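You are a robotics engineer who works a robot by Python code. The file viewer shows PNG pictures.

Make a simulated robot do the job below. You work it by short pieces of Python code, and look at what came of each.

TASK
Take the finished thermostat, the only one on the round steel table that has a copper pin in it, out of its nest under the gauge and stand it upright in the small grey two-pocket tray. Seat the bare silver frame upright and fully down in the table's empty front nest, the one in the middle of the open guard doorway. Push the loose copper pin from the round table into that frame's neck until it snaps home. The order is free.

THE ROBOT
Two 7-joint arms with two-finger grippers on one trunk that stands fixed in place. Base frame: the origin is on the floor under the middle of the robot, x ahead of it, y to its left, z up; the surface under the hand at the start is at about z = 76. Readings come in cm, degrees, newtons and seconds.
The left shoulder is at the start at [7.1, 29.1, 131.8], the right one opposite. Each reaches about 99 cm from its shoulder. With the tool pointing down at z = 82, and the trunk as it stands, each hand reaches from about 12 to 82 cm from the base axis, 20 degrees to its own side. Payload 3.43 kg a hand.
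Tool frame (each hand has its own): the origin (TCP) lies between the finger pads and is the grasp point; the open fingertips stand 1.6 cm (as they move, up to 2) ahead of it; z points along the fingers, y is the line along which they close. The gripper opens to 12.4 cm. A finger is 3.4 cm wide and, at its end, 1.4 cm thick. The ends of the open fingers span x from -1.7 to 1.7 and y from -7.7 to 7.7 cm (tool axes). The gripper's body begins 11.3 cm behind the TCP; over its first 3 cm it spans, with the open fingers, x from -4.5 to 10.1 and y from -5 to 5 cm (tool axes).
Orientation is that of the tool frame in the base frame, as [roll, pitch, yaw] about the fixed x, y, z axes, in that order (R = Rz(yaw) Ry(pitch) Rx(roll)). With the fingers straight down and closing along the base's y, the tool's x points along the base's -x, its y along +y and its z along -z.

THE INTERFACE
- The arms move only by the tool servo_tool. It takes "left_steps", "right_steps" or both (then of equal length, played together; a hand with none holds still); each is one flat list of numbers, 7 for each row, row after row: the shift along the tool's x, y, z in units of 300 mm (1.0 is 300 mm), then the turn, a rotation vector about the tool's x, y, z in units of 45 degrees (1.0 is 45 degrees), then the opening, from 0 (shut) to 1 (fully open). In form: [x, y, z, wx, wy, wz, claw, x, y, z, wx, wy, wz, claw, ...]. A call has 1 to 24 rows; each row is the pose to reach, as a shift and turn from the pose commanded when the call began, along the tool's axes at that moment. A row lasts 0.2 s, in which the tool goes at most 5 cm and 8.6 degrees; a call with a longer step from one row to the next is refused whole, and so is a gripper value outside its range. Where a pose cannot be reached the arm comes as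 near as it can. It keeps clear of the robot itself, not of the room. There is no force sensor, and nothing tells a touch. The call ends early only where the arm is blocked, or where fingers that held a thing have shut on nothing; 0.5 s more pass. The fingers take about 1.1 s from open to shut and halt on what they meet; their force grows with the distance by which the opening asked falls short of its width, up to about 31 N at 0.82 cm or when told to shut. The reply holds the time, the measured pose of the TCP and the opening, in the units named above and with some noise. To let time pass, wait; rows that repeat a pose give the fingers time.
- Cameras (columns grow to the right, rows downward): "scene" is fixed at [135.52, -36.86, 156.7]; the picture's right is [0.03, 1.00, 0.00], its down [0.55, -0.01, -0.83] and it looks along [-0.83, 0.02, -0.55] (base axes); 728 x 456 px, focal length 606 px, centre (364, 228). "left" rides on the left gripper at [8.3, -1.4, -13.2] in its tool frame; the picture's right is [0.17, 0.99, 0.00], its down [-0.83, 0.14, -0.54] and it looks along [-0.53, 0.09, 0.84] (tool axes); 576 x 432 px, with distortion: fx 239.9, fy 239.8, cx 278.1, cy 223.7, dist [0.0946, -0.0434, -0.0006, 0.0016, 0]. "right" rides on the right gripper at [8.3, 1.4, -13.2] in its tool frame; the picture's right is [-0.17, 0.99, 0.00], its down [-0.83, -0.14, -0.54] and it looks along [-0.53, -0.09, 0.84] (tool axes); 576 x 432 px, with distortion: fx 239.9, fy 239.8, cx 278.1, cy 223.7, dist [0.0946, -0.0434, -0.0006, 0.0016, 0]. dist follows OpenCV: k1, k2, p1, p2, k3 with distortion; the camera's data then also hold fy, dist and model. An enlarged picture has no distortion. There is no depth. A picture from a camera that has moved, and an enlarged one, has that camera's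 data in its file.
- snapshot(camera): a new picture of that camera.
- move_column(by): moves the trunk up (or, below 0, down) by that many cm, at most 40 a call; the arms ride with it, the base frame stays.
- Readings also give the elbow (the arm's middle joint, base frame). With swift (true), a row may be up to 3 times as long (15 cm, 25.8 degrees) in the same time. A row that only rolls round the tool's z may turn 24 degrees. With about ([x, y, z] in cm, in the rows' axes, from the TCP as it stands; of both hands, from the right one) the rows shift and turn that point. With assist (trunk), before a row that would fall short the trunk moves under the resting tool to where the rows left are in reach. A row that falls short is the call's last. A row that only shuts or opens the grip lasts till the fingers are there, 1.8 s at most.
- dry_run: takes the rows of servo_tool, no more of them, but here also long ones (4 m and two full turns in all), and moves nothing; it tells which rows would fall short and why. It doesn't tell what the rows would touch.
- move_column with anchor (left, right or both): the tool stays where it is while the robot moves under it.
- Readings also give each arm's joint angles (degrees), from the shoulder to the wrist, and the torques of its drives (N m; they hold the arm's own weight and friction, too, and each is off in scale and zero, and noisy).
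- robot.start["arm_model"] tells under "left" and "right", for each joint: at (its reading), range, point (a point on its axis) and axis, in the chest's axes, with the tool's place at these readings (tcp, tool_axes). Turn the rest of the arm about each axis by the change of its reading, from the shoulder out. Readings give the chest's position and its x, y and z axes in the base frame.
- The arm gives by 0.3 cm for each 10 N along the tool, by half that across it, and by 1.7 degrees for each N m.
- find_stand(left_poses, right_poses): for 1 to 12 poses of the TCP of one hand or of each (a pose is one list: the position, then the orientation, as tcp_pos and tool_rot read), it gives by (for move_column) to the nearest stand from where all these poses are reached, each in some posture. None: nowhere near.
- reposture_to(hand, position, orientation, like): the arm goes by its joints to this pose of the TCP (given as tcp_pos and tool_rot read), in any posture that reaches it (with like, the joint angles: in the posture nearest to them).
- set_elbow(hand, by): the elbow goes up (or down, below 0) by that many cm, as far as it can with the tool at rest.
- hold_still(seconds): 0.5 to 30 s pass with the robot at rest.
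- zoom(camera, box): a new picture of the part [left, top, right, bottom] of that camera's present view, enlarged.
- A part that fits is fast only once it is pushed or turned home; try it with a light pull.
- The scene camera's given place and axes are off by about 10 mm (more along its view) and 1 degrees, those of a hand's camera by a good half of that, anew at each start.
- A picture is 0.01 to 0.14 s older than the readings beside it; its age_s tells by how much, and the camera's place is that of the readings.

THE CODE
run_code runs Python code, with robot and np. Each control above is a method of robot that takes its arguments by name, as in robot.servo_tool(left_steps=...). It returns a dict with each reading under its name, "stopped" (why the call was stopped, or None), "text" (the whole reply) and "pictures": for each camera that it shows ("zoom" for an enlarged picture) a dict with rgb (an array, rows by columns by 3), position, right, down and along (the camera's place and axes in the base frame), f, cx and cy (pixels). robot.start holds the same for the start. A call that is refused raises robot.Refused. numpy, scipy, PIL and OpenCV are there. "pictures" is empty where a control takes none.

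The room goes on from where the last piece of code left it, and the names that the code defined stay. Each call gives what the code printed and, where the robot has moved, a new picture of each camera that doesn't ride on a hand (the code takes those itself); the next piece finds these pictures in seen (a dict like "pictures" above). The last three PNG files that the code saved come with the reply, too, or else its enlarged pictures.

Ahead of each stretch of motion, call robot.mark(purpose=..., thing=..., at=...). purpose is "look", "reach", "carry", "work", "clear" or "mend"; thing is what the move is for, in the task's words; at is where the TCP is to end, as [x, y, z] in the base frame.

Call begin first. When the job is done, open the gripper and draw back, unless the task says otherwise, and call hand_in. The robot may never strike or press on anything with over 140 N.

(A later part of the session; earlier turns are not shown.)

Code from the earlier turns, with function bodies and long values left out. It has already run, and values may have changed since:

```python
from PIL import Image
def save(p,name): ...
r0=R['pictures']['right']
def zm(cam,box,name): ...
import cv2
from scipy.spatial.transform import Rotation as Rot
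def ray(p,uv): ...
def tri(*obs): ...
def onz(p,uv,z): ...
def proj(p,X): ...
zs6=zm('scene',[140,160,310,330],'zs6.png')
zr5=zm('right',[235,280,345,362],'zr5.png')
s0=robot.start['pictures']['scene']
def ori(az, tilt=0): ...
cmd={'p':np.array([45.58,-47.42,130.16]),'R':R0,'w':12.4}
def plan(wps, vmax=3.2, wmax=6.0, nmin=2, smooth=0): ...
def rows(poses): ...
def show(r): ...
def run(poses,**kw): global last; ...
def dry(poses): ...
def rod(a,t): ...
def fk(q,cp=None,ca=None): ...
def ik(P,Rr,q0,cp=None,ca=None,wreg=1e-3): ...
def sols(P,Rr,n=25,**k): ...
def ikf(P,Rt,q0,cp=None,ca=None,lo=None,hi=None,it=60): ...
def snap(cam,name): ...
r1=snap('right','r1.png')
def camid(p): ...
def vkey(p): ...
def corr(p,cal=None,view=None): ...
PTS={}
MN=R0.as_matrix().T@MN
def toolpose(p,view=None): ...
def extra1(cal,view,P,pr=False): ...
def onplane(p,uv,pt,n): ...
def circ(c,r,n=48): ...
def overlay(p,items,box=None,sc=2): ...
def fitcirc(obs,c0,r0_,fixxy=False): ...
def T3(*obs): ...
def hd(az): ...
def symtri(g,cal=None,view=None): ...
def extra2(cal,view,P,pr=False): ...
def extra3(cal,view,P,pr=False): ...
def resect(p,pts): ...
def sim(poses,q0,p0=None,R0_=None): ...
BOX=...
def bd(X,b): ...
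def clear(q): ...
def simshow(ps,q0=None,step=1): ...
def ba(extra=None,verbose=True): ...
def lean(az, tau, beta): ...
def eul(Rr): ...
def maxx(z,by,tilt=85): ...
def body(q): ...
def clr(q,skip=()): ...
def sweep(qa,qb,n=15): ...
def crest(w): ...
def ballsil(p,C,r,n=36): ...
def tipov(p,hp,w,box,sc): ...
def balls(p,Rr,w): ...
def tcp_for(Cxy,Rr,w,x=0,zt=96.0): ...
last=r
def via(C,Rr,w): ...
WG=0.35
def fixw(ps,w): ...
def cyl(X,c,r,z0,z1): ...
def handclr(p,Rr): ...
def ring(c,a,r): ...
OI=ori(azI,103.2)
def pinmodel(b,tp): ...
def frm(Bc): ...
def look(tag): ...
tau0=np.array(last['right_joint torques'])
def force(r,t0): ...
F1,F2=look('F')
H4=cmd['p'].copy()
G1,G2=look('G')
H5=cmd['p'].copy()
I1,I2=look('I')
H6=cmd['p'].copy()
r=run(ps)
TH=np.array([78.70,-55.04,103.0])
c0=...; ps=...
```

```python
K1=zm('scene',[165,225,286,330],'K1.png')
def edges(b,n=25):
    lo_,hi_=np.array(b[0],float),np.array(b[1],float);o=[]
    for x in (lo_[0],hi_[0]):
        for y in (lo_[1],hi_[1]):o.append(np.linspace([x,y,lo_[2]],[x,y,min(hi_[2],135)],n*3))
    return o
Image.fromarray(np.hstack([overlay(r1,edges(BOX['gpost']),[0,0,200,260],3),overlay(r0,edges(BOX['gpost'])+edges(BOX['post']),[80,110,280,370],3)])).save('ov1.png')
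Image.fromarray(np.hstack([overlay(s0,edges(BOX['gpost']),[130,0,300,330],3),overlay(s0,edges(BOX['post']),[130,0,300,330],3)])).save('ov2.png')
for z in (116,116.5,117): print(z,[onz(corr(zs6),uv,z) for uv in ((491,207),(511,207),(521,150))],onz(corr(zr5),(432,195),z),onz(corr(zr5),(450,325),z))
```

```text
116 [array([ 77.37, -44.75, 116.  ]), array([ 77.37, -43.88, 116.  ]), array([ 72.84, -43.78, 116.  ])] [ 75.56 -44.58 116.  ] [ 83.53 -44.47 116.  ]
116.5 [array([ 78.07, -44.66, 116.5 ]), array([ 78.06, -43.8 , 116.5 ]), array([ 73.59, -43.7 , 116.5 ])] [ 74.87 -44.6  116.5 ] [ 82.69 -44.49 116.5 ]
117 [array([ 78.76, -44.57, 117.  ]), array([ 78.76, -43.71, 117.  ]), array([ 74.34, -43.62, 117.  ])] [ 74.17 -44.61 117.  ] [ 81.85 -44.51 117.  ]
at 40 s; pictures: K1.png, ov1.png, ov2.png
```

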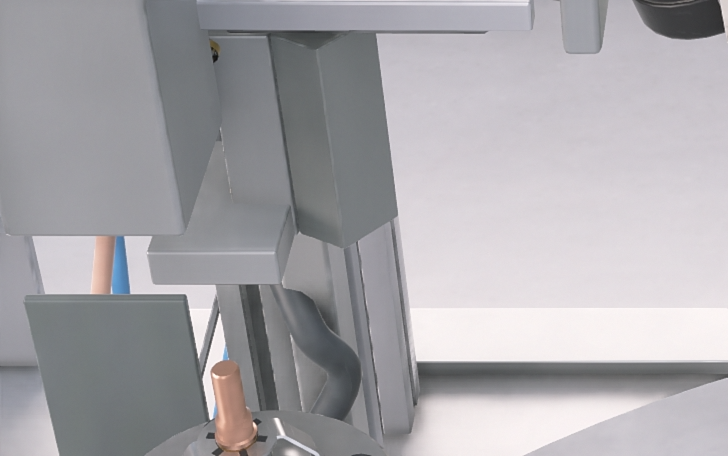

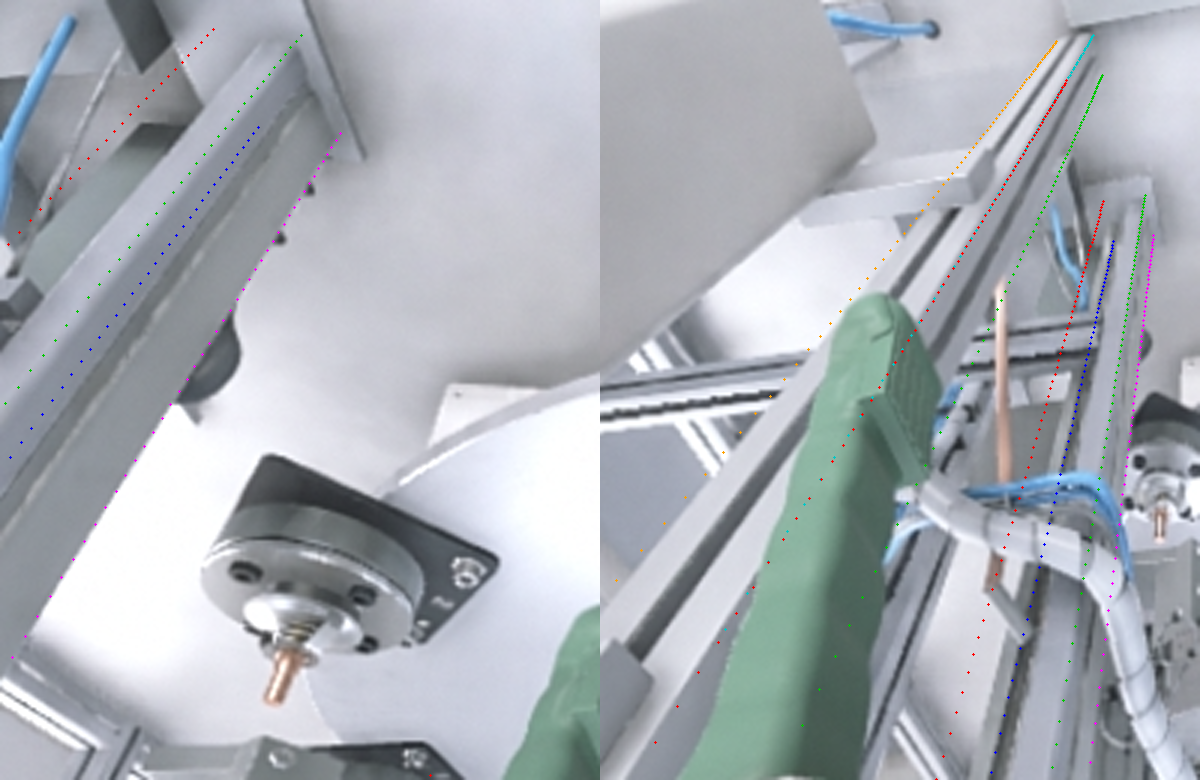

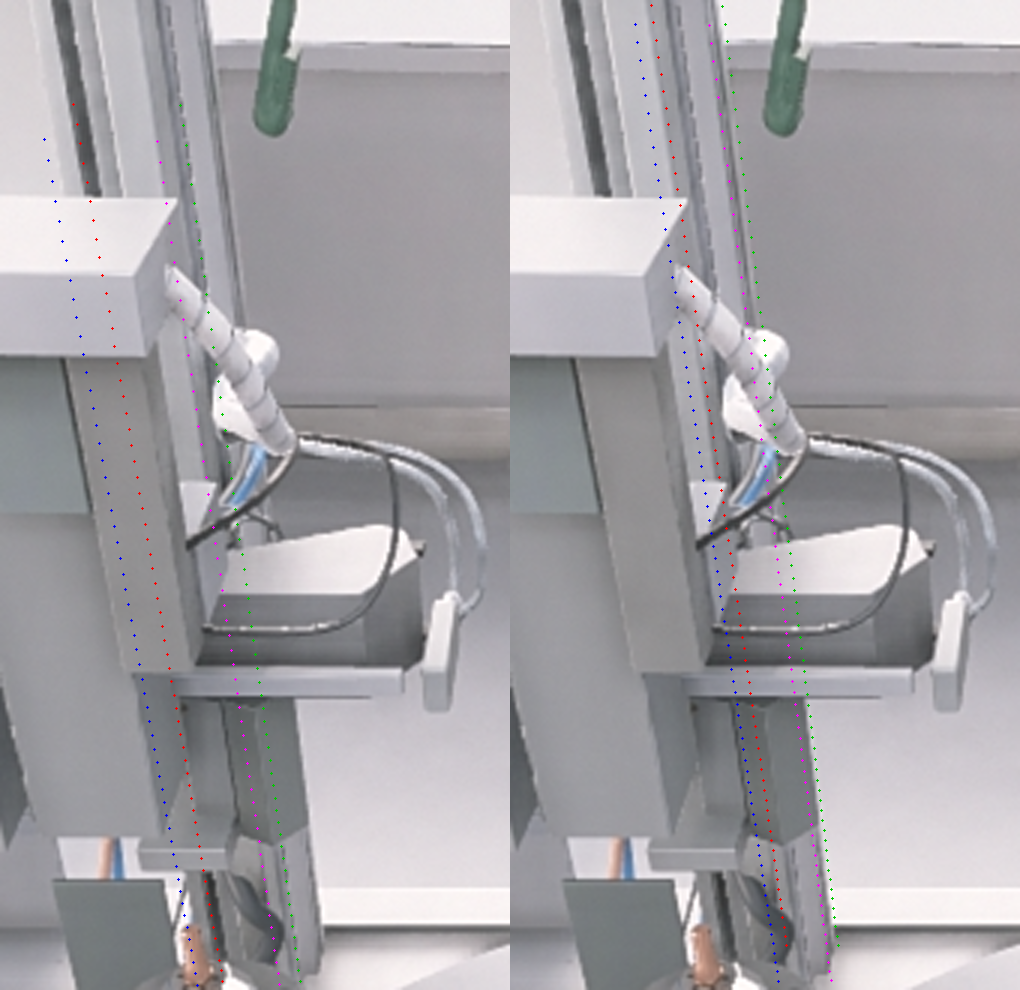

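```python
def prism(poly,z0,z1,st=0.7):
    poly=np.array(poly,float);o=[]
    for i in range(len(poly)):
        a,b=poly[i],poly[(i+1)%len(poly)]
        for xy in np.linspace(a,b,max(2,int(np.linalg.norm(b-a)/st)+1)):
            o+=[[*xy,z] for z in np.linspace(z0,z1,max(2,int((z1-z0)/st)+1))]
            o+=[[*(xy*s+poly.mean(0)*(1-s)),z0] for s in (.3,.65)]
    return np.array(o)
def rect(x0,y0,x1,y1): return [[x0,y0],[x1,y0],[x1,y1],[x0,y1]]
def line(P,n=6): P=np.array(P,float);return np.concatenate([np.linspace(P[i],P[i+1],n) for i in range(len(P)-1)])
CL={'post':prism(rect(47.3,-59.6,50.8,-56.3),90,145),'gpost':prism(rect(62.4,-59,66.8,-54.8),90,140),
'house':prism([[72.3,-47],[72.84,-45.87],[78.5,-45.3],[78.5,-54],[74.7,-53.2]],116.9,121.5),'sens':prism(rect(73,-44.7,78.8,-43.6),116.8,118.6),
'cab':line([[73,-44,117.3],[72.1,-43.3,117.1],[71,-42.7,119.3],[70.5,-44,121.5],[70.5,-48,123.5],[72,-52,126]]),
'block':prism([[74.1,-51.96],[76.9,-50.15],[80,-51.7],[80,-56.6],[75,-56.6],[75,-53.2]],109.85,117),
'hose':line([[70,-54,122],[66,-53.5,125],[62,-53.5,125],[58,-57,122]]),
'ctl':prism(rect(37.6,-70,46,-63.3),107,145,1.5),
'n1':np.concatenate([circ([65.06,-27.75,z],r,40) for z,r in ((97,4.4),(98.5,4.4),(100,4.4),(100.6,3.9),(101.1,2.5),(103,1.2),(104.5,.5),(105.7,.4))]+[prism([[59.6,-33.9],[72.3,-32.8],[71.6,-22],[58.9,-23]],96,96.6)]),
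'n2':np.concatenate([circ([78.7,-55.04,z],r,40) for z,r in ((97,4.4),(98.5,4.4),(100,4.4),(100.6,3.9))]),
'table':np.array([X for r in np.arange(20,39.9,0.9) for X in circ([104.66,-25.3,96.02],r,300) if X[0]<85]+list(circ([104.66,-25.3,94.7],39.8,300))),
'tray':prism([[77,-37.5],[79.9,-23.4],[86.8,-25],[83.9,-39.1]],96,97.7)}
def dcyl(X,c,a,r,h):
    v=X-c;s=v@a;rad=np.linalg.norm(v-s[:,None]*a,axis=1)-r;ax=np.abs(s)-h
    return np.where((rad<0)&(ax<0),np.maximum(rad,ax),np.hypot(np.maximum(rad,0),np.maximum(ax,0)))
def dseg(X,a,b,r):
    t=np.clip((X-a)@(b-a)/((b-a)@(b-a)),0,1);return np.linalg.norm(X-a-t[:,None]*(b-a),axis=1)-r
def dbox(L,lo_,hi_):
    d=np.maximum(np.array(lo_)-L,L-np.array(hi_));return np.linalg.norm(np.maximum(d,0),axis=1)+np.minimum(d.max(1),0)
def fullclr(q,pose,n=3):
    _,_,pts,axs=fk(q);p,Rr,w=pose;Rm=Rr.as_matrix();res=[]
    for k,X in CL.items():
        L=(X-p)@Rm;La=L.copy();La[:,1]=np.abs(La[:,1]);y,z=crest(max(w,0.7))
        f=pts[4]-pts[3];f/=np.linalg.norm(f)
        d={'elbow':dcyl(X,pts[3],axs[3],4.8,4.8),'fore':np.minimum(dseg(X,pts[3],pts[3]+9*f,4.4),dseg(X,pts[3],pts[4],3.9)),'q5':dcyl(X,pts[4],axs[4],3.7,4.4),'q6':dcyl(X,pts[5],axs[5],3.4,4.6),
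           'flange':dcyl(X,p-18.5*Rm[:,2],Rm[:,2],3.7,4),'body':dbox(L,[-2.4,-5,-15.6],[2.4,5,-11.3]),'fbox':dbox(L,[-4.6,-1.9,-16],[0,1.9,-11.3]),
           'cam':np.minimum(dbox((L-[8.3,1.4,-13.2])@MN,[-2.2,-2.2,-2.6],[2.2,2.2,0]),dseg(L,np.array([2,.3,-16]),np.array([10,1.6,-15.5]),1.0)),
           'finger':np.min([dseg(La,np.array([x,4,-10.45]),np.array([x,y+.25,z]),0.9) for x in (-.7,.7)],axis=0)}
        b=min(d,key=lambda j:d[j].min());res.append((round(float(d[b].min()),1),k,b))
    return sorted(res)[:n]
def check(ps,step=1,q0=None):
    o=sim(ps,last['right_joint angles'] if q0 is None else q0)
    for i,(q,e) in enumerate(o):
        if i%step==0 or i>=len(o)-2:print(ps[i][0].round(1),q.round(0),round(e,1),fullclr(q,ps[i]))
    return o[-1][0]
TT=65
for TA_ in (-38,-43):
    OT=ori(TA_,TT);TG=TH-0.8*hd(TA_)+[0,0,0.7]
    Tpre=TG-5*hd(TA_)+[0,0,0.4]
    ps=plan([(c0-3.0*hd(39)+[0,0,1.0],ori(36,98),2.8),([64.5,-38,106.5],ori(10,80),3.5),([70,-45.5,105.3],ori(-18,67),4),(Tpre,ori(TA_+6,TT),4.2)],vmax=2.6,wmax=7.5)
    print(TA_,len(ps));ext=[(TG,OT,4),(TG+[0,0,1.4],OT,2)]
    dry(ps+ext);check(ps+ext,2)
```

```text
-38 15
every row is in reach
[ 63.4 -29.  105.5] [-64. 123.  31. 106.  73.   1.  74.] 0.0 [(0.4, 'n1', 'finger'), (1.5, 'ctl', 'elbow'), (6.4, 'post', 'q5')]
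[ 61.8 -31.7 106.3] [-53. 116.  25. 117.  63.  -5.  70.] 0.0 [(2.4, 'n1', 'finger'), (4.5, 'ctl', 'elbow'), (8.0, 'post', 'q6')]
[ 63.  -35.  106.5] [-44. 111.  23. 124.  53. -21.  70.] 0.0 [(3.5, 'n1', 'finger'), (6.8, 'ctl', 'fore'), (8.9, 'table', 'finger')]
[ 64.8 -38.5 106.5] [-38. 112.  24. 127.  44. -40.  75.] 0.0 [(5.5, 'n1', 'finger'), (6.6, 'ctl', 'fore'), (8.7, 'table', 'finger')]
[ 67.2 -41.9 106. ] [-31. 117.  26. 126.  18. -57. 102.] 0.0 [(5.0, 'ctl', 'fore'), (7.7, 'post', 'q5'), (7.8, 'n1', 'finger')]
[ 70.  -45.5 105.3] [-33. 124.  41. 119. -29. -61. 146.] 0.0 [(3.6, 'ctl', 'elbow'), (5.7, 'block', 'finger'), (5.8, 'gpost', 'finger')]
[ 72.7 -49.4 104.5] [-39. 129.  49. 109. -49. -59. 164.] 0.0 [(1.9, 'ctl', 'elbow'), (3.2, 'gpost', 'finger'), (3.4, 'n2', 'finger')]
[ 74.1 -51.5 104.1] [-40. 131.  50. 103. -52. -57. 168.] 0.0 [(1.7, 'ctl', 'elbow'), (1.9, 'n2', 'finger'), (2.2, 'gpost', 'finger')]
[ 78.1 -54.5 103.7] [-44. 136.  52.  90. -53. -53. 168.] 0.0 [(1.2, 'n2', 'finger'), (2.2, 'gpost', 'body'), (2.5, 'block', 'finger')]
[ 78.1 -54.5 105.1] [-43. 135.  52.  91. -54. -52. 168.] 0.0 [(1.2, 'block', 'finger'), (2.2, 'gpost', 'body'), (2.3, 'house', 'fbox')]
-43 15
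every row is in reach
[ 63.4 -29.  105.5] [-64. 123.  31. 106.  73.   1.  74.] 0.0 [(0.4, 'n1', 'finger'), (1.5, 'ctl', 'elbow'), (6.4, 'post', 'q5')]
[ 61.8 -31.6 106.3] [-53. 116.  25. 117.  63.  -5.  70.] 0.0 [(2.4, 'n1', 'finger'), (4.5, 'ctl', 'elbow'), (8.0, 'post', 'q6')]
[ 63.  -35.  106.5] [-44. 111.  23. 124.  53. -21.  70.] 0.0 [(3.5, 'n1', 'finger'), (6.8, 'ctl', 'fore'), (8.9, 'table', 'finger')]
[ 64.7 -38.5 106.5] [-38. 112.  24. 127.  44. -40.  75.] 0.0 [(5.5, 'n1', 'finger'), (6.6, 'ctl', 'fore'), (8.7, 'table', 'finger')]
[ 67.1 -41.9 106. ] [-30. 116.  26. 126.  19. -56. 100.] 0.0 [(5.1, 'ctl', 'fore'), (7.6, 'post', 'q5'), (7.8, 'n1', 'finger')]
[ 69.9 -45.4 105.3] [-32. 124.  40. 119. -28. -61. 145.] 0.0 [(3.6, 'ctl', 'elbow'), (5.7, 'block', 'finger'), (5.9, 'gpost', 'finger')]
[ 72.9 -49.1 104.5] [-41. 131.  53. 107. -58. -59. 172.] 0.0 [(1.8, 'ctl', 'elbow'), (3.4, 'n2', 'finger'), (3.7, 'gpost', 'finger')]
[ 74.5 -51.1 104.1] [-53. 131.  70.  99. -68. -62. 172.] 0.0 [(1.9, 'ctl', 'elbow'), (1.9, 'n2', 'finger'), (3.1, 'gpost', 'finger')]
[ 78.1 -54.5 103.7] [-54. 135.  70.  86. -64. -59. 168.] 0.0 [(1.2, 'n2', 'finger'), (2.6, 'block', 'finger'), (2.7, 'post', 'fore')]
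[ 78.1 -54.5 105.1] [-53. 135.  71.  86. -66. -58. 168.] 0.0 [(1.2, 'block', 'finger'), (2.1, 'house', 'fbox'), (2.4, 'sens', 'fbox')]
at 40 s; pictures: scene
```

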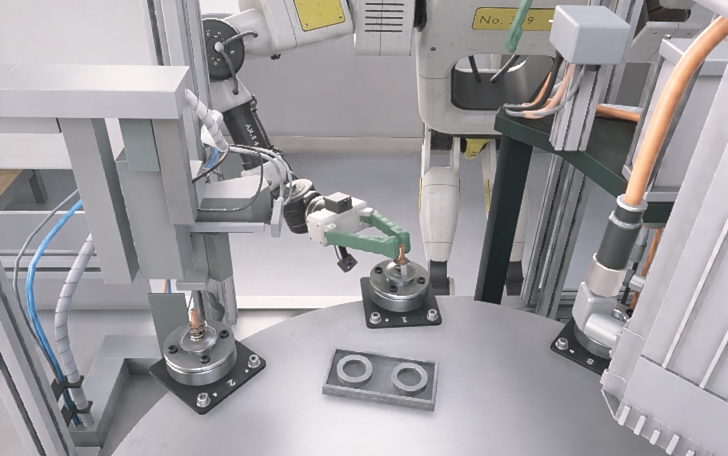

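```python
TA_=-40;OT=ori(TA_,TT);TG=TH-0.8*hd(TA_)+[0,0,0.7];Tpre=TG-5*hd(TA_)+[0,0,0.4]
c0=cmd['p'].copy()
robot.mark(purpose='clear',thing='loose copper pin',at=(c0-3.0*hd(39)+[0,0,1.0]).tolist())
run([(c0,OI,2.8)])
ps=plan([(c0-3.0*hd(39)+[0,0,1.0],ori(36,98),2.8),([64.5,-38,106.5],ori(10,80),3.5),([70,-45.5,105.3],ori(-18,67),4),(Tpre,ori(TA_+6,TT),4.3)],vmax=2.6,wmax=7.5)
r=dry(ps+[(TG,OT,4),(TG+[0,0,1.4],OT,2)])
if 'every row' in r['text']:
    robot.mark(purpose='reach',thing='finished thermostat',at=TG.tolist())
    run(ps); r8=snap('right','r8.png'); L1=zm('right',[190,160,360,300],'L1.png'); L2=zm('scene',[130,150,450,390],'L2.png')
    print(toolpose(L1)[0],cmd['p'],[(n,proj(corr(L1),PTS[n])) for n in ('thtop','n2b1','n2b4')])
```

```text
t 41.1 stop None pos [63.92, -28.65, 105.19] rot [-0.2, 76.8, 38.7] w 2.81 
  q [-65.4, 124.9, 32.1, 103.9, 74.3, 0.9, 74.7] tau [19.45, 0.88, 6.6, 0.56, 2.2, 0.25, -0.11] elbow [31.03, -59.74, 121.57] chest [6.39, -0.04, 127.62]
every row is in reach
t 44.9 stop None pos [74.35, -51.39, 104.21] rot [-179.7, 65.0, 146.3] w 4.19 
  q [-45.8, 130.3, 59.1, 101.3, -58.4, -59.0, 168.3] tau [23.48, 5.05, 8.64, -2.69, 0.25, -1.22, -0.15] elbow [34.67, -56.8, 131.69] chest [6.4, -0.02, 127.61]
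[ 74.37 -51.24 104.16] [ 74.26 -51.31 104.1 ] [('thtop', array([280.99, 227.97])), ('n2b1', array([310.5,  35.2])), ('n2b4', array([141.6 ,  63.94]))]
at 45 s; pictures: scene, r8.png, L1.png, L2.png
```

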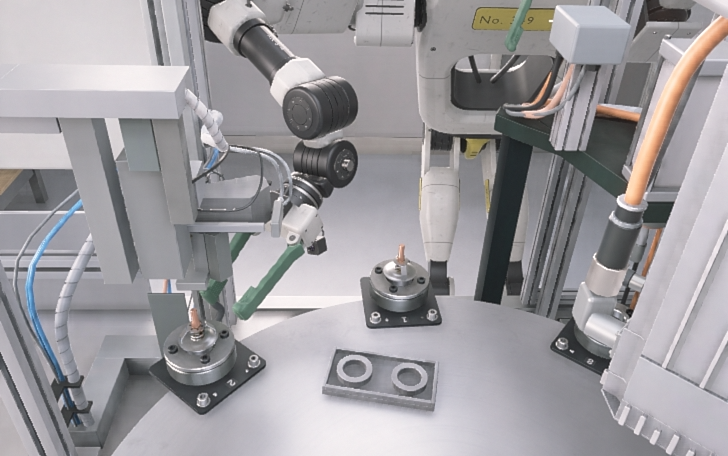

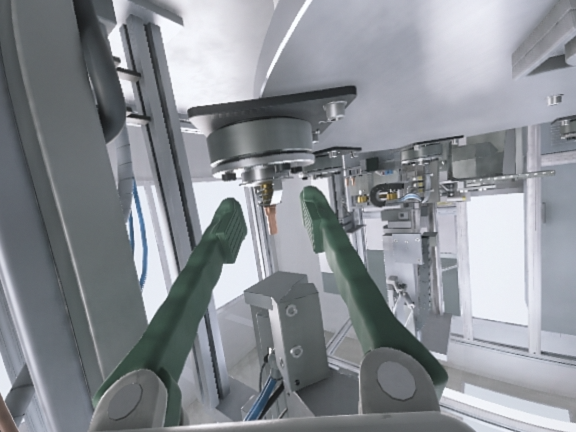

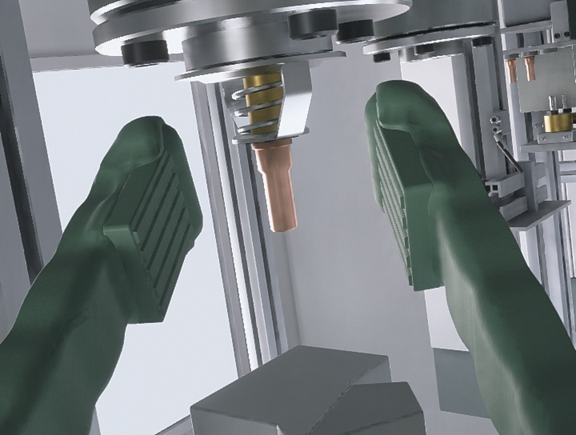

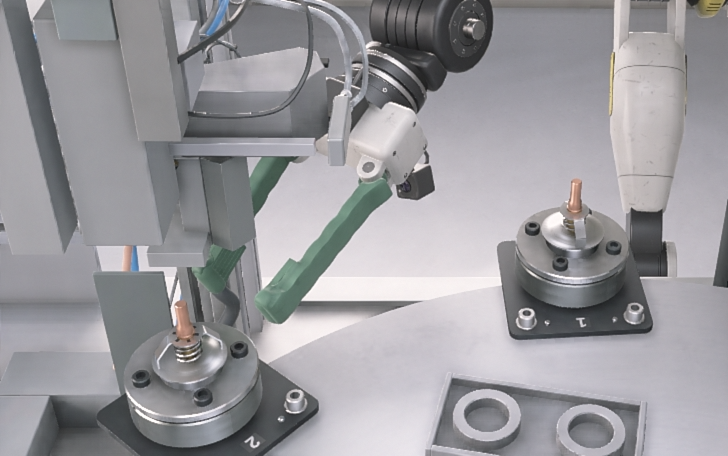

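```python
TGc=TG+[-0.05,-0.02,-0.03]
ps=fixw(plan([(TGc,OT,4.3)],vmax=1.8),4.3)
check(ps+[(TGc+[0,0,1.4],OT,2)],2);r=dry(ps)
if 'every row' in r['text']:
    robot.mark(purpose='reach',thing='finished thermostat',at=TGc.tolist())
    run(ps); M1=zm('right',[215,160,335,275],'M1.png'); M2=zm('scene',[150,250,290,370],'M2.png'); r9=snap('right','r9.png')
    t,Rt=toolpose(M1);print(t,cmd['p'],proj(corr(M1),PTS['thtop']),proj(corr(M1),TH))
```

```text
[ 74.6 -51.6 104.1] [-46. 131.  59. 100. -59. -59. 169.] 0.0 [(1.6, 'ctl', 'elbow'), (1.8, 'n2', 'finger'), (2.5, 'gpost', 'finger')]
[ 76.8 -53.5 103.8] [-47. 133.  60.  93. -58. -57. 168.] 0.0 [(1.2, 'n2', 'finger'), (2.2, 'ctl', 'elbow'), (2.5, 'gpost', 'finger')]
[ 78.  -54.5 103.7] [-48. 135.  60.  89. -57. -55. 168.] 0.0 [(1.1, 'n2', 'finger'), (2.5, 'gpost', 'body'), (2.6, 'block', 'finger')]
[ 78.  -54.5 105.1] [-47. 135.  61.  89. -59. -55. 168.] 0.0 [(1.2, 'block', 'finger'), (2.2, 'house', 'fbox'), (2.5, 'gpost', 'body')]
every row is in reach
t 46.2 stop None pos [77.94, -54.64, 103.56] rot [-179.7, 64.8, 140.0] w 4.19 
  q [-50.9, 133.7, 64.5, 88.3, -58.4, -56.8, 165.4] tau [25.36, 3.74, 8.61, -2.38, 0.29, -1.24, -0.24] elbow [36.97, -54.99, 129.94] chest [6.41, -0.02, 127.63]
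[ 77.95 -54.44 103.67] [ 78.04 -54.55 103.67] [299.78 341.82] [278.4  201.36]
at 46 s; pictures: scene, M1.png, M2.png, r9.png
```

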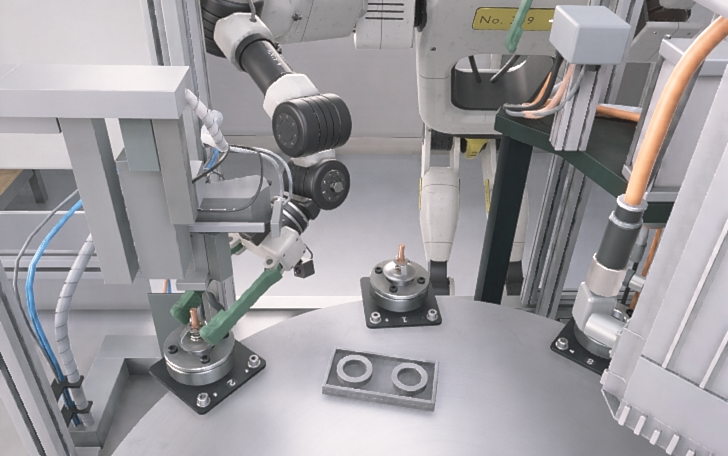

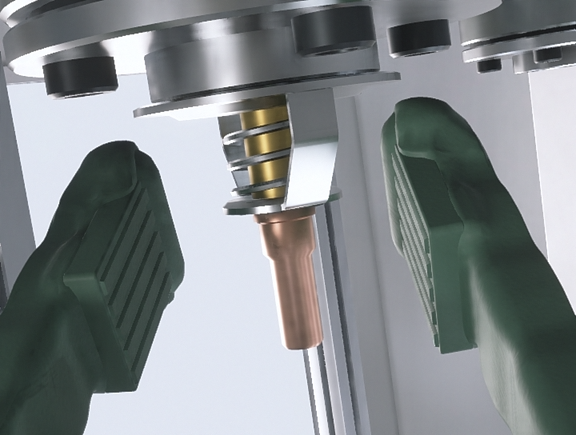

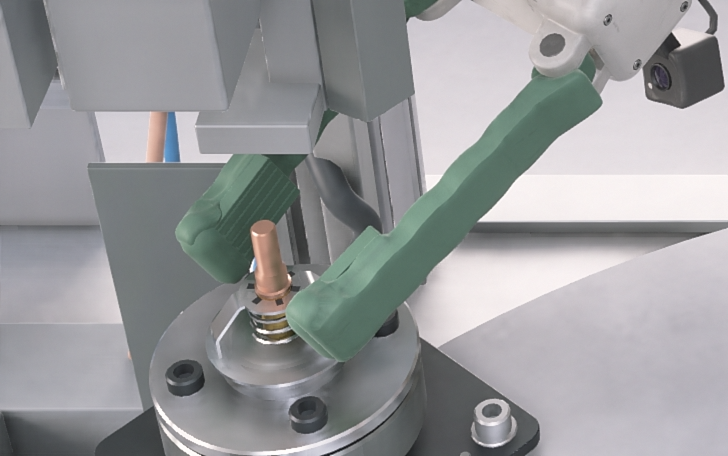

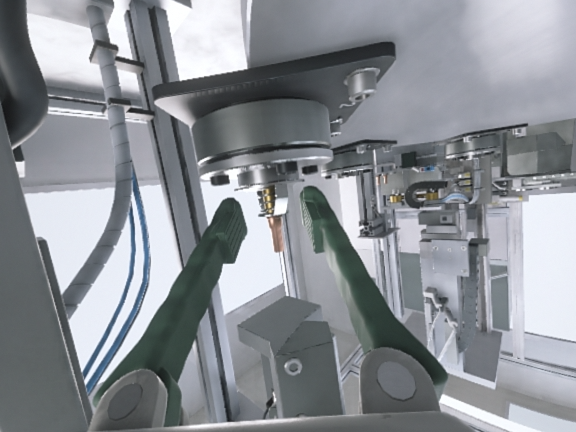

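```python
resect(M1,[(PTS['thtop'],(303,346)),(TH,(282,205))])
t,Rt=toolpose(M1);print(Rt.T@(TH-t),balls(t,Rot.from_matrix(Rt),2.1))
dy=float((Rt.T@(TH-t))[1])
if abs(dy)<0.2:
    WT=1.45
    Pq=cmd['p']+OT.apply([0,dy,0])+0.1*hd(TA_)+[0,0,0.05]
    robot.mark(purpose='reach',thing='finished thermostat',at=Pq.tolist())
    run([(Pq,OT,3.0),(Pq,OT,WT)])
    N1=zm('right',[215,160,335,275],'N1.png'); N2=zm('scene',[150,250,290,370],'N2.png');print(toolpose(N1)[0],cmd['p'])
```

```text
resect [-0.05 -0.06  0.02  0.04 -0.04 -0.01] [ 0.11 -0.29 -0.21  0.17] [ 77.93 -54.5  103.59]
[0.13 0.09 1.1 ] [[ 79.53 -53.54 102.2 ]
 [ 77.24 -56.24 102.21]
 [ 80.18 -54.08 104.01]
 [ 77.89 -56.78 104.02]]
t 47.1 stop None pos [78.06, -54.58, 103.64] rot [-179.7, 64.8, 140.1] w 2.07 
  q [-50.8, 133.8, 64.4, 88.2, -58.3, -56.7, 165.2] tau [25.98, 3.85, 8.96, -3.0, 0.23, -1.16, -0.15] elbow [36.83, -54.83, 130.01] chest [6.39, -0.04, 127.63]
[ 78.02 -54.47 103.73] [ 78.17 -54.54 103.72]
at 47 s; pictures: scene, N1.png, N2.png
```

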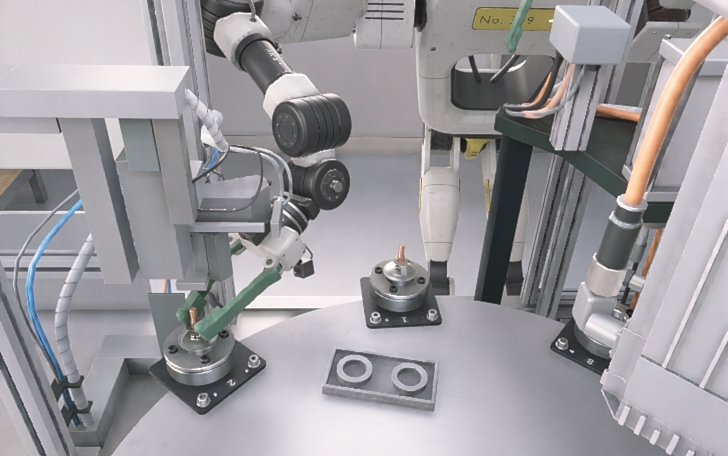

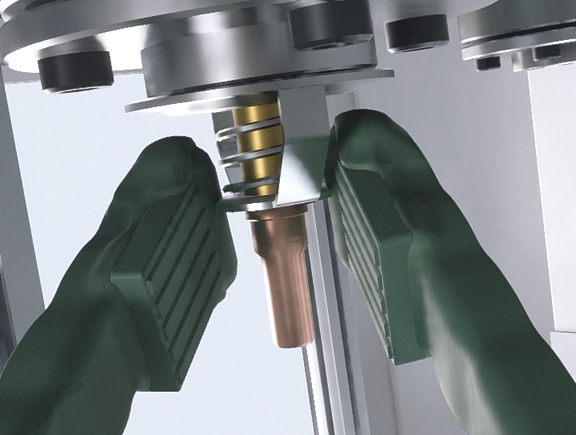

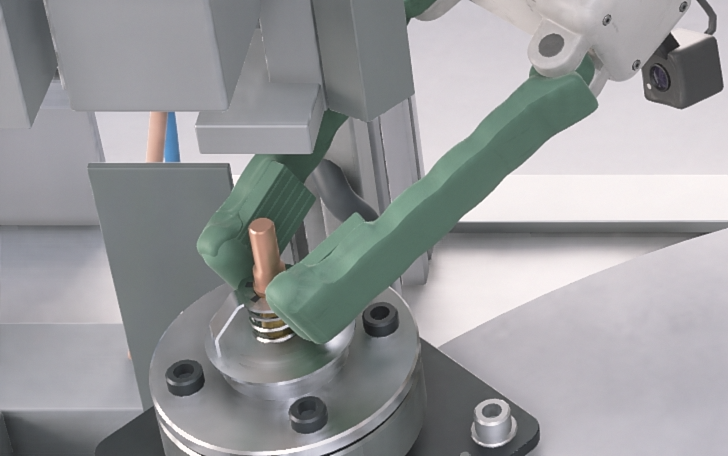

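```python
robot.mark(purpose='carry',thing='finished thermostat',at=[80.4,-35.0,100.5])
r=run([(Pq+[0,0,d],OT,WT) for d in (0.25,0.75,1.25,1.5)])
O1_=zm('right',[205,140,345,265],'O1.png'); O2_=zm('scene',[150,250,290,370],'O2.png');print(toolpose(O1_)[0],cmd['p'])
TR=PTS['tr1'].copy();th_t=np.array([0.2,0,1.06])
AZ2=12;OP=ori(AZ2,TT)
HT=TR+[0,0,3.2+0.8]-OP.apply(th_t);print(HT)
c0=cmd['p'].copy()
ps=fixw(plan([(c0-3.2*hd(-52),ori(-37,TT),WT),([75.0,-47.5,105.0],ori(-26,TT),WT),([77,-40.5,104.0],ori(-7,TT),WT),(HT+[-0.3,-0.5,0.8],ori(10,TT),WT),(HT,OP,WT)],vmax=2.4,wmax=6.5),WT)
check(ps+[(HT-[0,0,1.9],OP,2),(HT-[0,0,1.9],OP,4.2)]);dry(ps+[(HT-[0,0,2],OP,WT)]);
```

```text
t 48.2 stop None pos [78.28, -54.61, 105.11] rot [-179.7, 64.8, 139.9] w 2.07 
  q [-49.6, 133.7, 65.2, 88.4, -60.2, -56.0, 165.5] tau [25.91, 4.64, 9.12, -3.36, 0.24, -1.19, -0.17] elbow [36.66, -54.89, 131.05] chest [6.41, -0.05, 127.63]
[ 78.04 -54.47 105.21] [ 78.17 -54.54 105.22]
[ 80.28 -34.98 102.33]
[ 77.7 -54.1 105.2] [-49. 133.  65.  90. -61. -57. 166.] 0.0 [(1.3, 'block', 'finger'), (2.3, 'house', 'fbox'), (2.5, 'ctl', 'elbow')]
[ 76.6 -52.8 105.2] [-49. 132.  66.  94. -63. -58. 168.] 0.0 [(2.0, 'block', 'finger'), (2.2, 'ctl', 'elbow'), (2.7, 'n2', 'finger')]
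[ 75.7 -50.8 105.2] [-49. 131.  65.  98. -61. -59. 167.] 0.0 [(1.9, 'ctl', 'elbow'), (2.4, 'block', 'finger'), (2.6, 'n2', 'finger')]
[ 75.1 -48.6 105.1] [-47. 129.  63. 103. -54. -59. 160.] 0.0 [(1.5, 'ctl', 'elbow'), (3.1, 'n2', 'finger'), (3.2, 'block', 'finger')]
[ 75.1 -46.4 104.9] [-45. 127.  60. 107. -44. -58. 151.] 0.0 [(1.7, 'ctl', 'elbow'), (4.1, 'n2', 'finger'), (4.2, 'block', 'finger')]
[ 75.6 -44.2 104.6] [-44. 126.  56. 108. -33. -55. 141.] 0.0 [(1.9, 'ctl', 'elbow'), (4.1, 'n1', 'cam'), (4.6, 'post', 'fore')]
[ 76.4 -42.1 104.3] [-44. 126.  53. 108. -23. -52. 132.] 0.0 [(2.1, 'ctl', 'elbow'), (3.6, 'n1', 'cam'), (4.4, 'post', 'fore')]
[ 77.2 -40.  103.9] [-43. 126.  51. 107. -15. -47. 125.] 0.0 [(2.1, 'ctl', 'elbow'), (3.0, 'n1', 'cam'), (4.1, 'post', 'fore')]
[ 78.3 -38.1 103.7] [-44. 127.  49. 105.  -8. -40. 118.] 0.0 [(2.0, 'ctl', 'elbow'), (2.5, 'n1', 'cam'), (3.7, 'post', 'fore')]
[ 79.5 -36.3 103.4] [-45. 127.  49. 102.  -4. -33. 113.] 0.0 [(1.9, 'ctl', 'elbow'), (2.2, 'n1', 'cam'), (3.1, 'post', 'fore')]
[ 80.1 -35.3 102.9] [-45. 128.  48.  99.  -1. -28. 111.] 0.0 [(1.7, 'ctl', 'elbow'), (2.3, 'n1', 'cam'), (2.7, 'post', 'fore')]
[ 80.3 -35.  102.3] [-46. 129.  48.  98.   0. -27. 110.] 0.0 [(1.7, 'ctl', 'elbow'), (1.9, 'n1', 'cam'), (2.5, 'table', 'cam')]
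[ 80.3 -35.  100.4] [-49. 129.  48.  97.   3. -27. 109.] 0.0 [(0.9, 'n1', 'cam'), (1.2, 'table', 'cam'), (1.4, 'tray', 'finger')]
[ 80.3 -35.  100.4] [-49. 129.  48.  97.   3. -27. 109.] 0.0 [(0.9, 'n1', 'cam'), (0.9, 'tray', 'finger'), (1.2, 'table', 'cam')]
every row is in reach
at 48 s; pictures: scene, O1.png, O2.png
```

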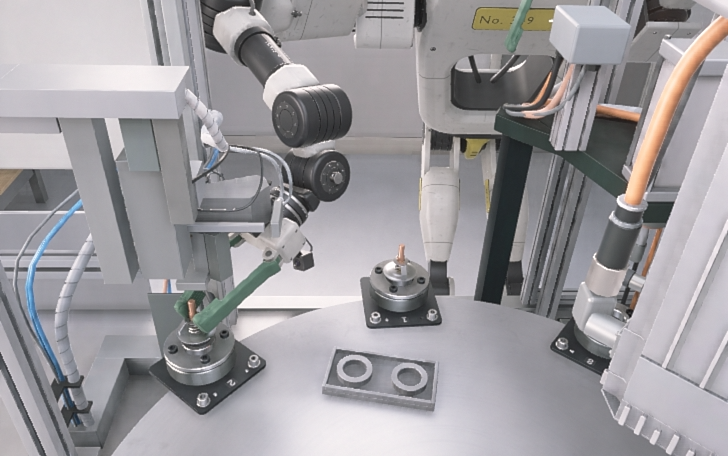

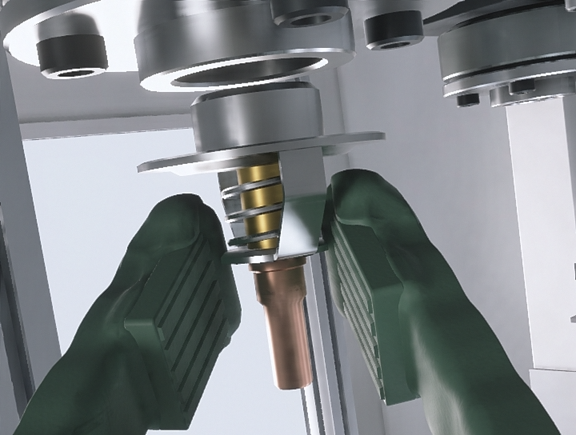

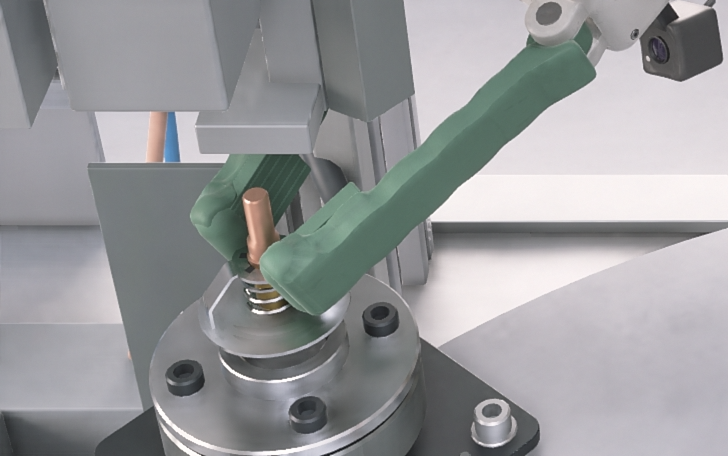

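```python
AZ2=14;OP=ori(AZ2,TT)
HT=TR+[0,0,3.2+0.8]-OP.apply(th_t);print(HT)
ps=fixw(plan([(c0-3.2*hd(-52)+[0,0,0.1],ori(-37,TT),WT),([75.0,-47.5,105.2],ori(-26,TT),WT),([77,-40.5,104.0],ori(-7,TT),WT),(HT+[-0.3,-0.5,0.8],ori(11.5,TT),WT),(HT,OP,WT)],vmax=2.4,wmax=6.5),WT)
check(ps+[(HT-[0,0,1.9],OP,2),(HT-[0,0,1.9],OP,4.2)],3);r=dry(ps+[(HT-[0,0,2],OP,WT)])
if 'every row' in r['text']:
    robot.mark(purpose='carry',thing='finished thermostat',at=(HT-[0,0,1.9]).tolist())
    run(ps); P1_=zm('right',[195,130,355,265],'P1.png'); P2_=zm('scene',[300,305,421,395],'P2.png');print(toolpose(P1_)[0],cmd['p'],proj(corr(P1_),TR),proj(corr(P2_),TR))
    print(fullclr(last['right_joint angles'],(cmd['p'],cmd['R'],2),4))
```

```text
[ 80.29 -35.01 102.33]
[ 77.7 -54.1 105.2] [-49. 133.  65.  90. -61. -57. 166.] 0.0 [(1.3, 'block', 'finger'), (2.3, 'house', 'fbox'), (2.5, 'ctl', 'elbow')]
[ 75.1 -48.4 105.2] [-47. 129.  63. 104. -53. -59. 159.] 0.0 [(1.5, 'ctl', 'elbow'), (3.2, 'block', 'finger'), (3.3, 'n2', 'finger')]
[ 76.5 -41.7 104.2] [-44. 126.  53. 108. -22. -51. 131.] 0.0 [(2.1, 'ctl', 'elbow'), (3.4, 'n1', 'cam'), (4.4, 'post', 'fore')]
[ 79.5 -36.3 103.4] [-45. 127.  49. 101.  -3. -32. 112.] 0.0 [(1.9, 'ctl', 'elbow'), (2.5, 'n1', 'cam'), (2.9, 'post', 'fore')]
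[ 80.3 -35.  100.4] [-49. 129.  47.  96.   4. -25. 107.] 0.0 [(1.4, 'n1', 'cam'), (1.4, 'table', 'cam'), (1.4, 'tray', 'finger')]
[ 80.3 -35.  100.4] [-49. 129.  47.  96.   4. -25. 107.] 0.0 [(0.9, 'tray', 'finger'), (1.4, 'n1', 'cam'), (1.4, 'table', 'cam')]
every row is in reach
t 51.0 stop None pos [80.34, -35.13, 102.34] rot [-179.3, 64.7, -165.7] w 2.07 
  q [-45.8, 128.3, 47.3, 97.6, 1.0, -24.5, 108.6] tau [23.68, 4.9, 10.09, -2.46, 2.16, -0.57, -0.24] elbow [33.74, -57.87, 130.85] chest [6.4, -0.06, 127.63]
[ 80.12 -35.17 102.19] [ 80.29 -35.01 102.33] [259.24  91.31] [334.62 319.66]
[(1.7, 'ctl', 'elbow'), (2.3, 'n1', 'cam'), (2.3, 'post', 'fore'), (2.5, 'table', 'cam')]
at 51 s; pictures: scene, P1.png, P2.png
```

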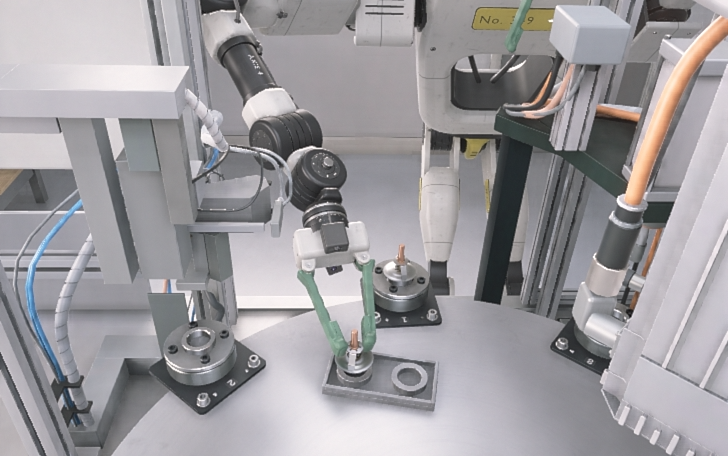

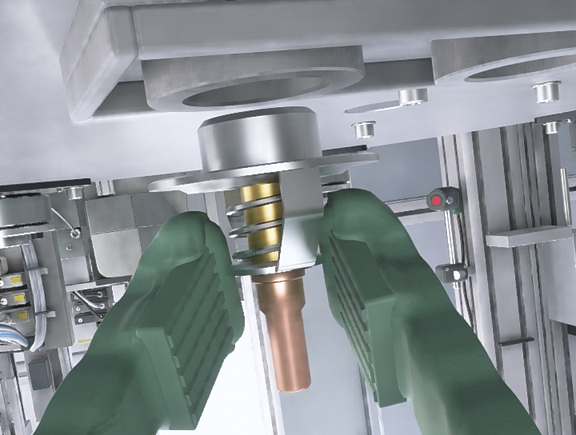

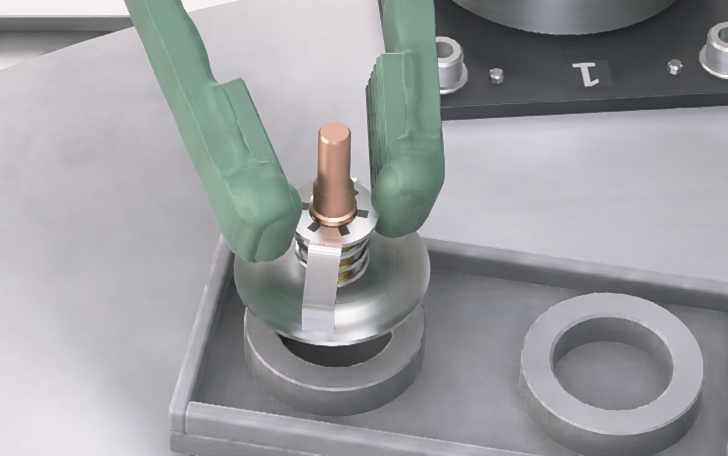

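```python
resect(P1_,[(TR,(256,89))])
top=T3((P1_,(294,388)),(P2_,(335,132)));print('top',top)
pl=T3((P1_,(277,268)),(P2_,(333,212)));print('plate',pl)
fl=T3((P1_,(264,170)),(P2_,(332,270)));print('flange',fl,'pocket',TR)
print('floor',onz(corr(P2_),(613,342),96.7),PTS['tr2'])
```

```text
resect [ 0.06  0.04  0.01 -0.03  0.04  0.01] [0.12 0.08] [ 80.12 -35.11 102.24]
top (array([ 81.1 , -34.91, 104.33]), [0.01, 0.01])
plate (array([ 81.11, -34.91, 101.59]), [0.0, 0.0])
flange (array([ 81.04, -34.9 ,  99.43]), [0.0, 0.0]) pocket [ 81.14 -34.8   97.7 ]
floor [ 81.06 -27.52  96.7 ] [ 82.61 -27.77  97.7 ]
at 51 s; pictures: none, as the robot has not moved
```

```python
tau0=np.array(last['right_joint torques'])
Q=cmd['p']+[0.07,0.10,0]
robot.mark(purpose='carry',thing='finished thermostat',at=(Q-[0,0,1.78]).tolist())
r=run([(Q-[0,0,d],OP,WT) for d in (0.2,0.6,1.05,1.45,1.68,1.78)]);print('F',force(r,tau0))
Q1=zm('right',[195,130,355,265],'Q1.png'); Q2=zm('scene',[300,305,421,395],'Q2.png');print(toolpose(Q1)[0],cmd['p'],proj(corr(Q2),TR+[0,0,2.22+2.76]))
```

```text
t 52.4 stop None pos [80.45, -35.02, 100.92] rot [-179.2, 65.0, -165.4] w 2.07 
  q [-47.9, 129.0, 47.0, 96.5, 3.6, -25.0, 107.6] tau [20.27, 4.0, 6.97, -2.1, 0.84, -0.2, -0.11] elbow [34.0, -57.57, 130.19] chest [6.35, -0.01, 127.64]
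F [-1.53 -0.92 -4.31]
[ 80.3  -34.85 100.65] [ 80.36 -34.91 100.55] [338.21 181.39]
at 52 s; pictures: scene, Q1.png, Q2.png
```

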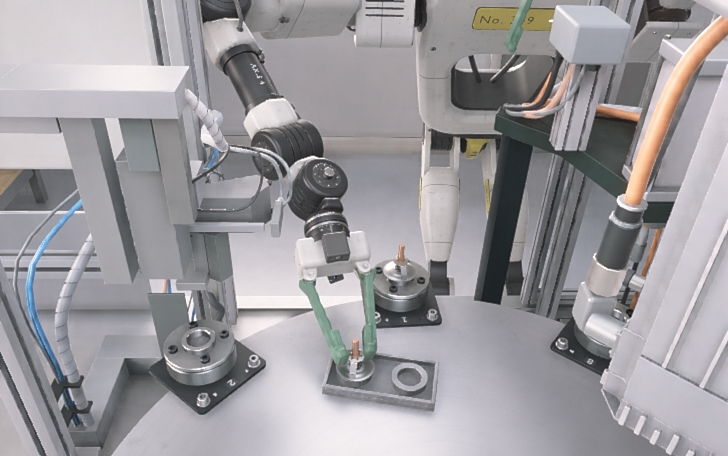

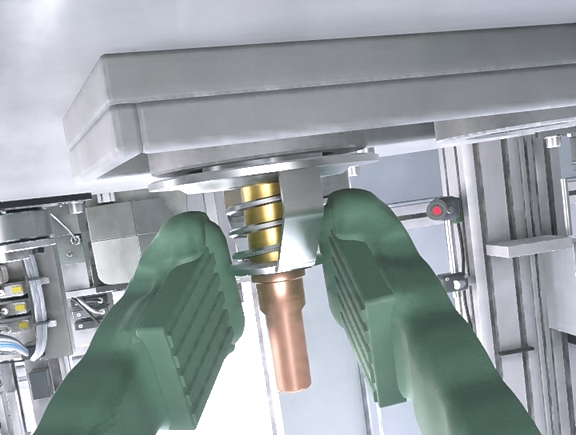

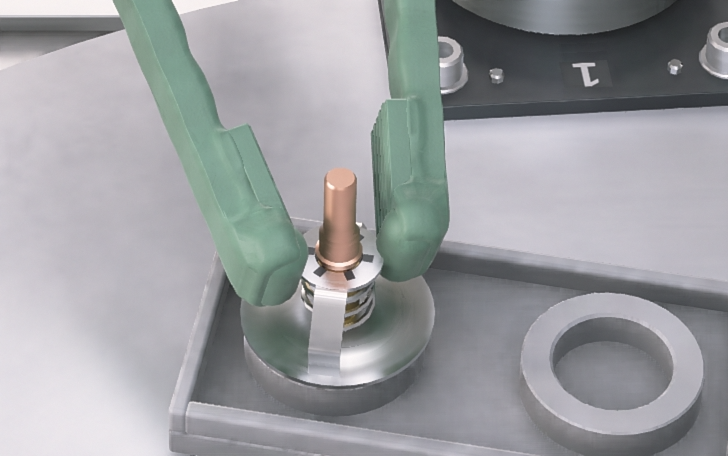

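```python
c0=cmd['p'].copy();END=np.array([69.5,-34.5,115.0])
keep=dict(cmd);cmd['w']=4.0
ps=plan([(c0+[-2.0,-0.4,3.2],ori(13,62),4.6),(END,ori(8,40),9.0)],vmax=3.0)
cmd.update(keep)
o=sim(ps,last['right_joint angles']);cl_=[fullclr(q,p_,2) for (q,e),p_ in zip(o,ps)];print(*cl_,sep='\n')
r=dry(ps)
if 'every row' in r['text'] and min(c[0][0] for c in cl_)>1.0:
    robot.mark(purpose='clear',thing='finished thermostat',at=END.tolist())
    run([(c0,OP,4.0)]+ps)
    Z1=zm('scene',[310,320,450,415],'Z1.png'); Z2=zm('scene',[360,235,440,295],'Z2.png'); Z3=snap('right','Z3.png')
```

```text
[(1.5, 'tray', 'finger'), (1.6, 'n1', 'cam')]
[(2.0, 'ctl', 'elbow'), (2.6, 'post', 'fore')]
[(2.5, 'ctl', 'elbow'), (3.1, 'post', 'fore')]
[(3.0, 'ctl', 'fore'), (3.9, 'cab', 'body')]
[(3.4, 'ctl', 'elbow'), (3.7, 'cab', 'body')]
[(3.6, 'cab', 'finger'), (3.6, 'ctl', 'elbow')]
[(3.3, 'cab', 'finger'), (3.9, 'sens', 'finger')]
[(3.2, 'cab', 'finger'), (3.8, 'sens', 'finger')]
[(3.2, 'cab', 'finger'), (3.8, 'sens', 'finger')]
every row is in reach
t 55.3 stop None pos [69.61, -34.67, 115.07] rot [180.0, 40.0, -172.1] w 8.98 
  q [-17.0, 130.7, 52.7, 109.4, -52.1, -5.6, 140.1] tau [20.42, 10.15, 9.54, -4.97, 0.76, -0.59, -0.19] elbow [29.41, -56.56, 143.57] chest [6.53, 0.04, 127.47]
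at 55 s; pictures: scene, Z1.png, Z2.png, Z3.png
```

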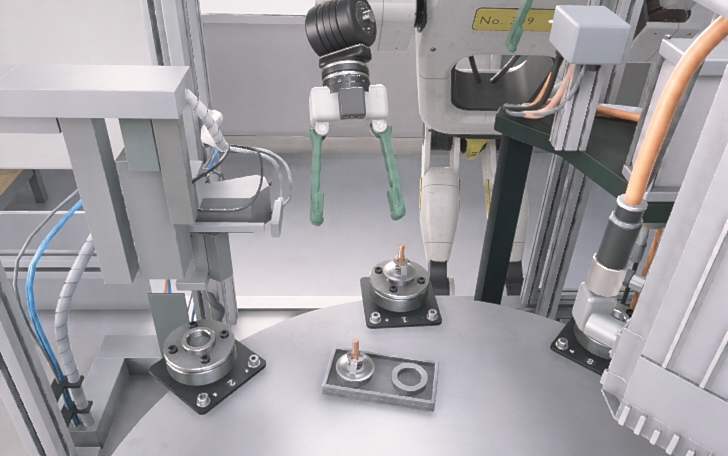

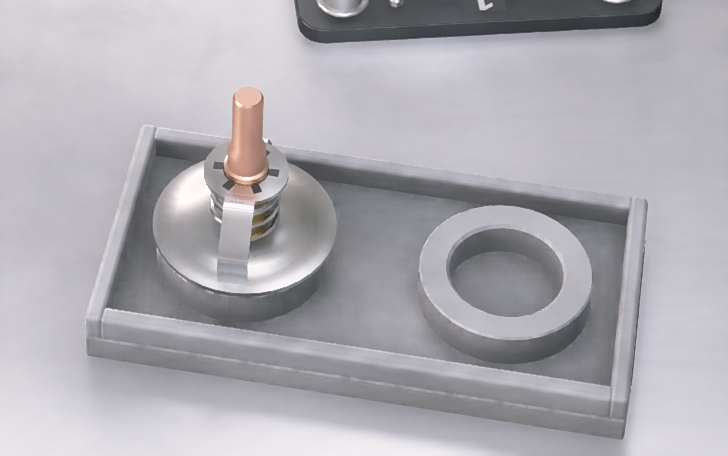

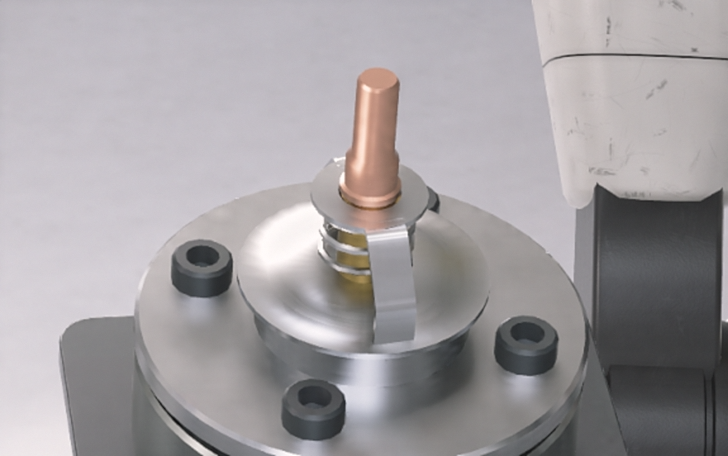

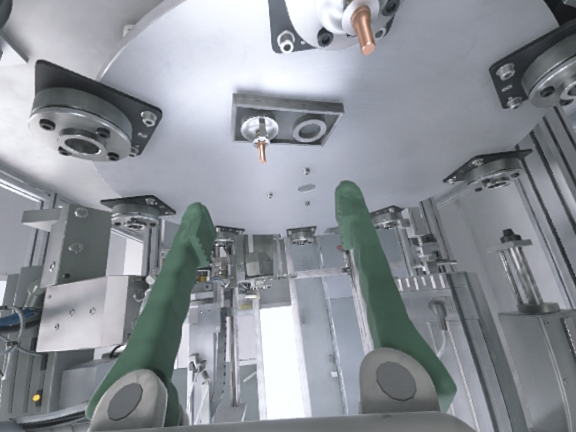

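```python
Y1=zm('right',[270,0,400,80],'Y1.png');Y2=zm('right',[225,85,350,175],'Y2.png')
it1=[circ([65.0,-27.72,105.72],.36,16),circ([65.0,-27.72,103.0],1.15),circ([65.0,-27.72,101.0],2.5)]
it2=[circ(TR+[0,0,5.0],.36,16),circ(TR+[0,0,2.24],1.15),circ(TR+[0,0,.24],2.5),circ(PTS['tr2'],2.34)]
Image.fromarray(np.hstack([overlay(Y1,it1,[150,0,576,400],1.8),overlay(Z2,it1,[180,30,560,430],1.8)])).save('v1.png')
Image.fromarray(np.vstack([overlay(Y2,it2,[30,80,530,400],2),overlay(Z1,it2,[120,60,620,380],2)])).save('v2.png')
print('tray pocket now',onz(corr(Z1),(505,271),97.7),'was',PTS['tr2'])
```

```text
tray pocket now [ 82.62 -27.77  97.7 ] was [ 82.61 -27.77  97.7 ]
at 55 s; pictures: Y2.png, v1.png, v2.png
```

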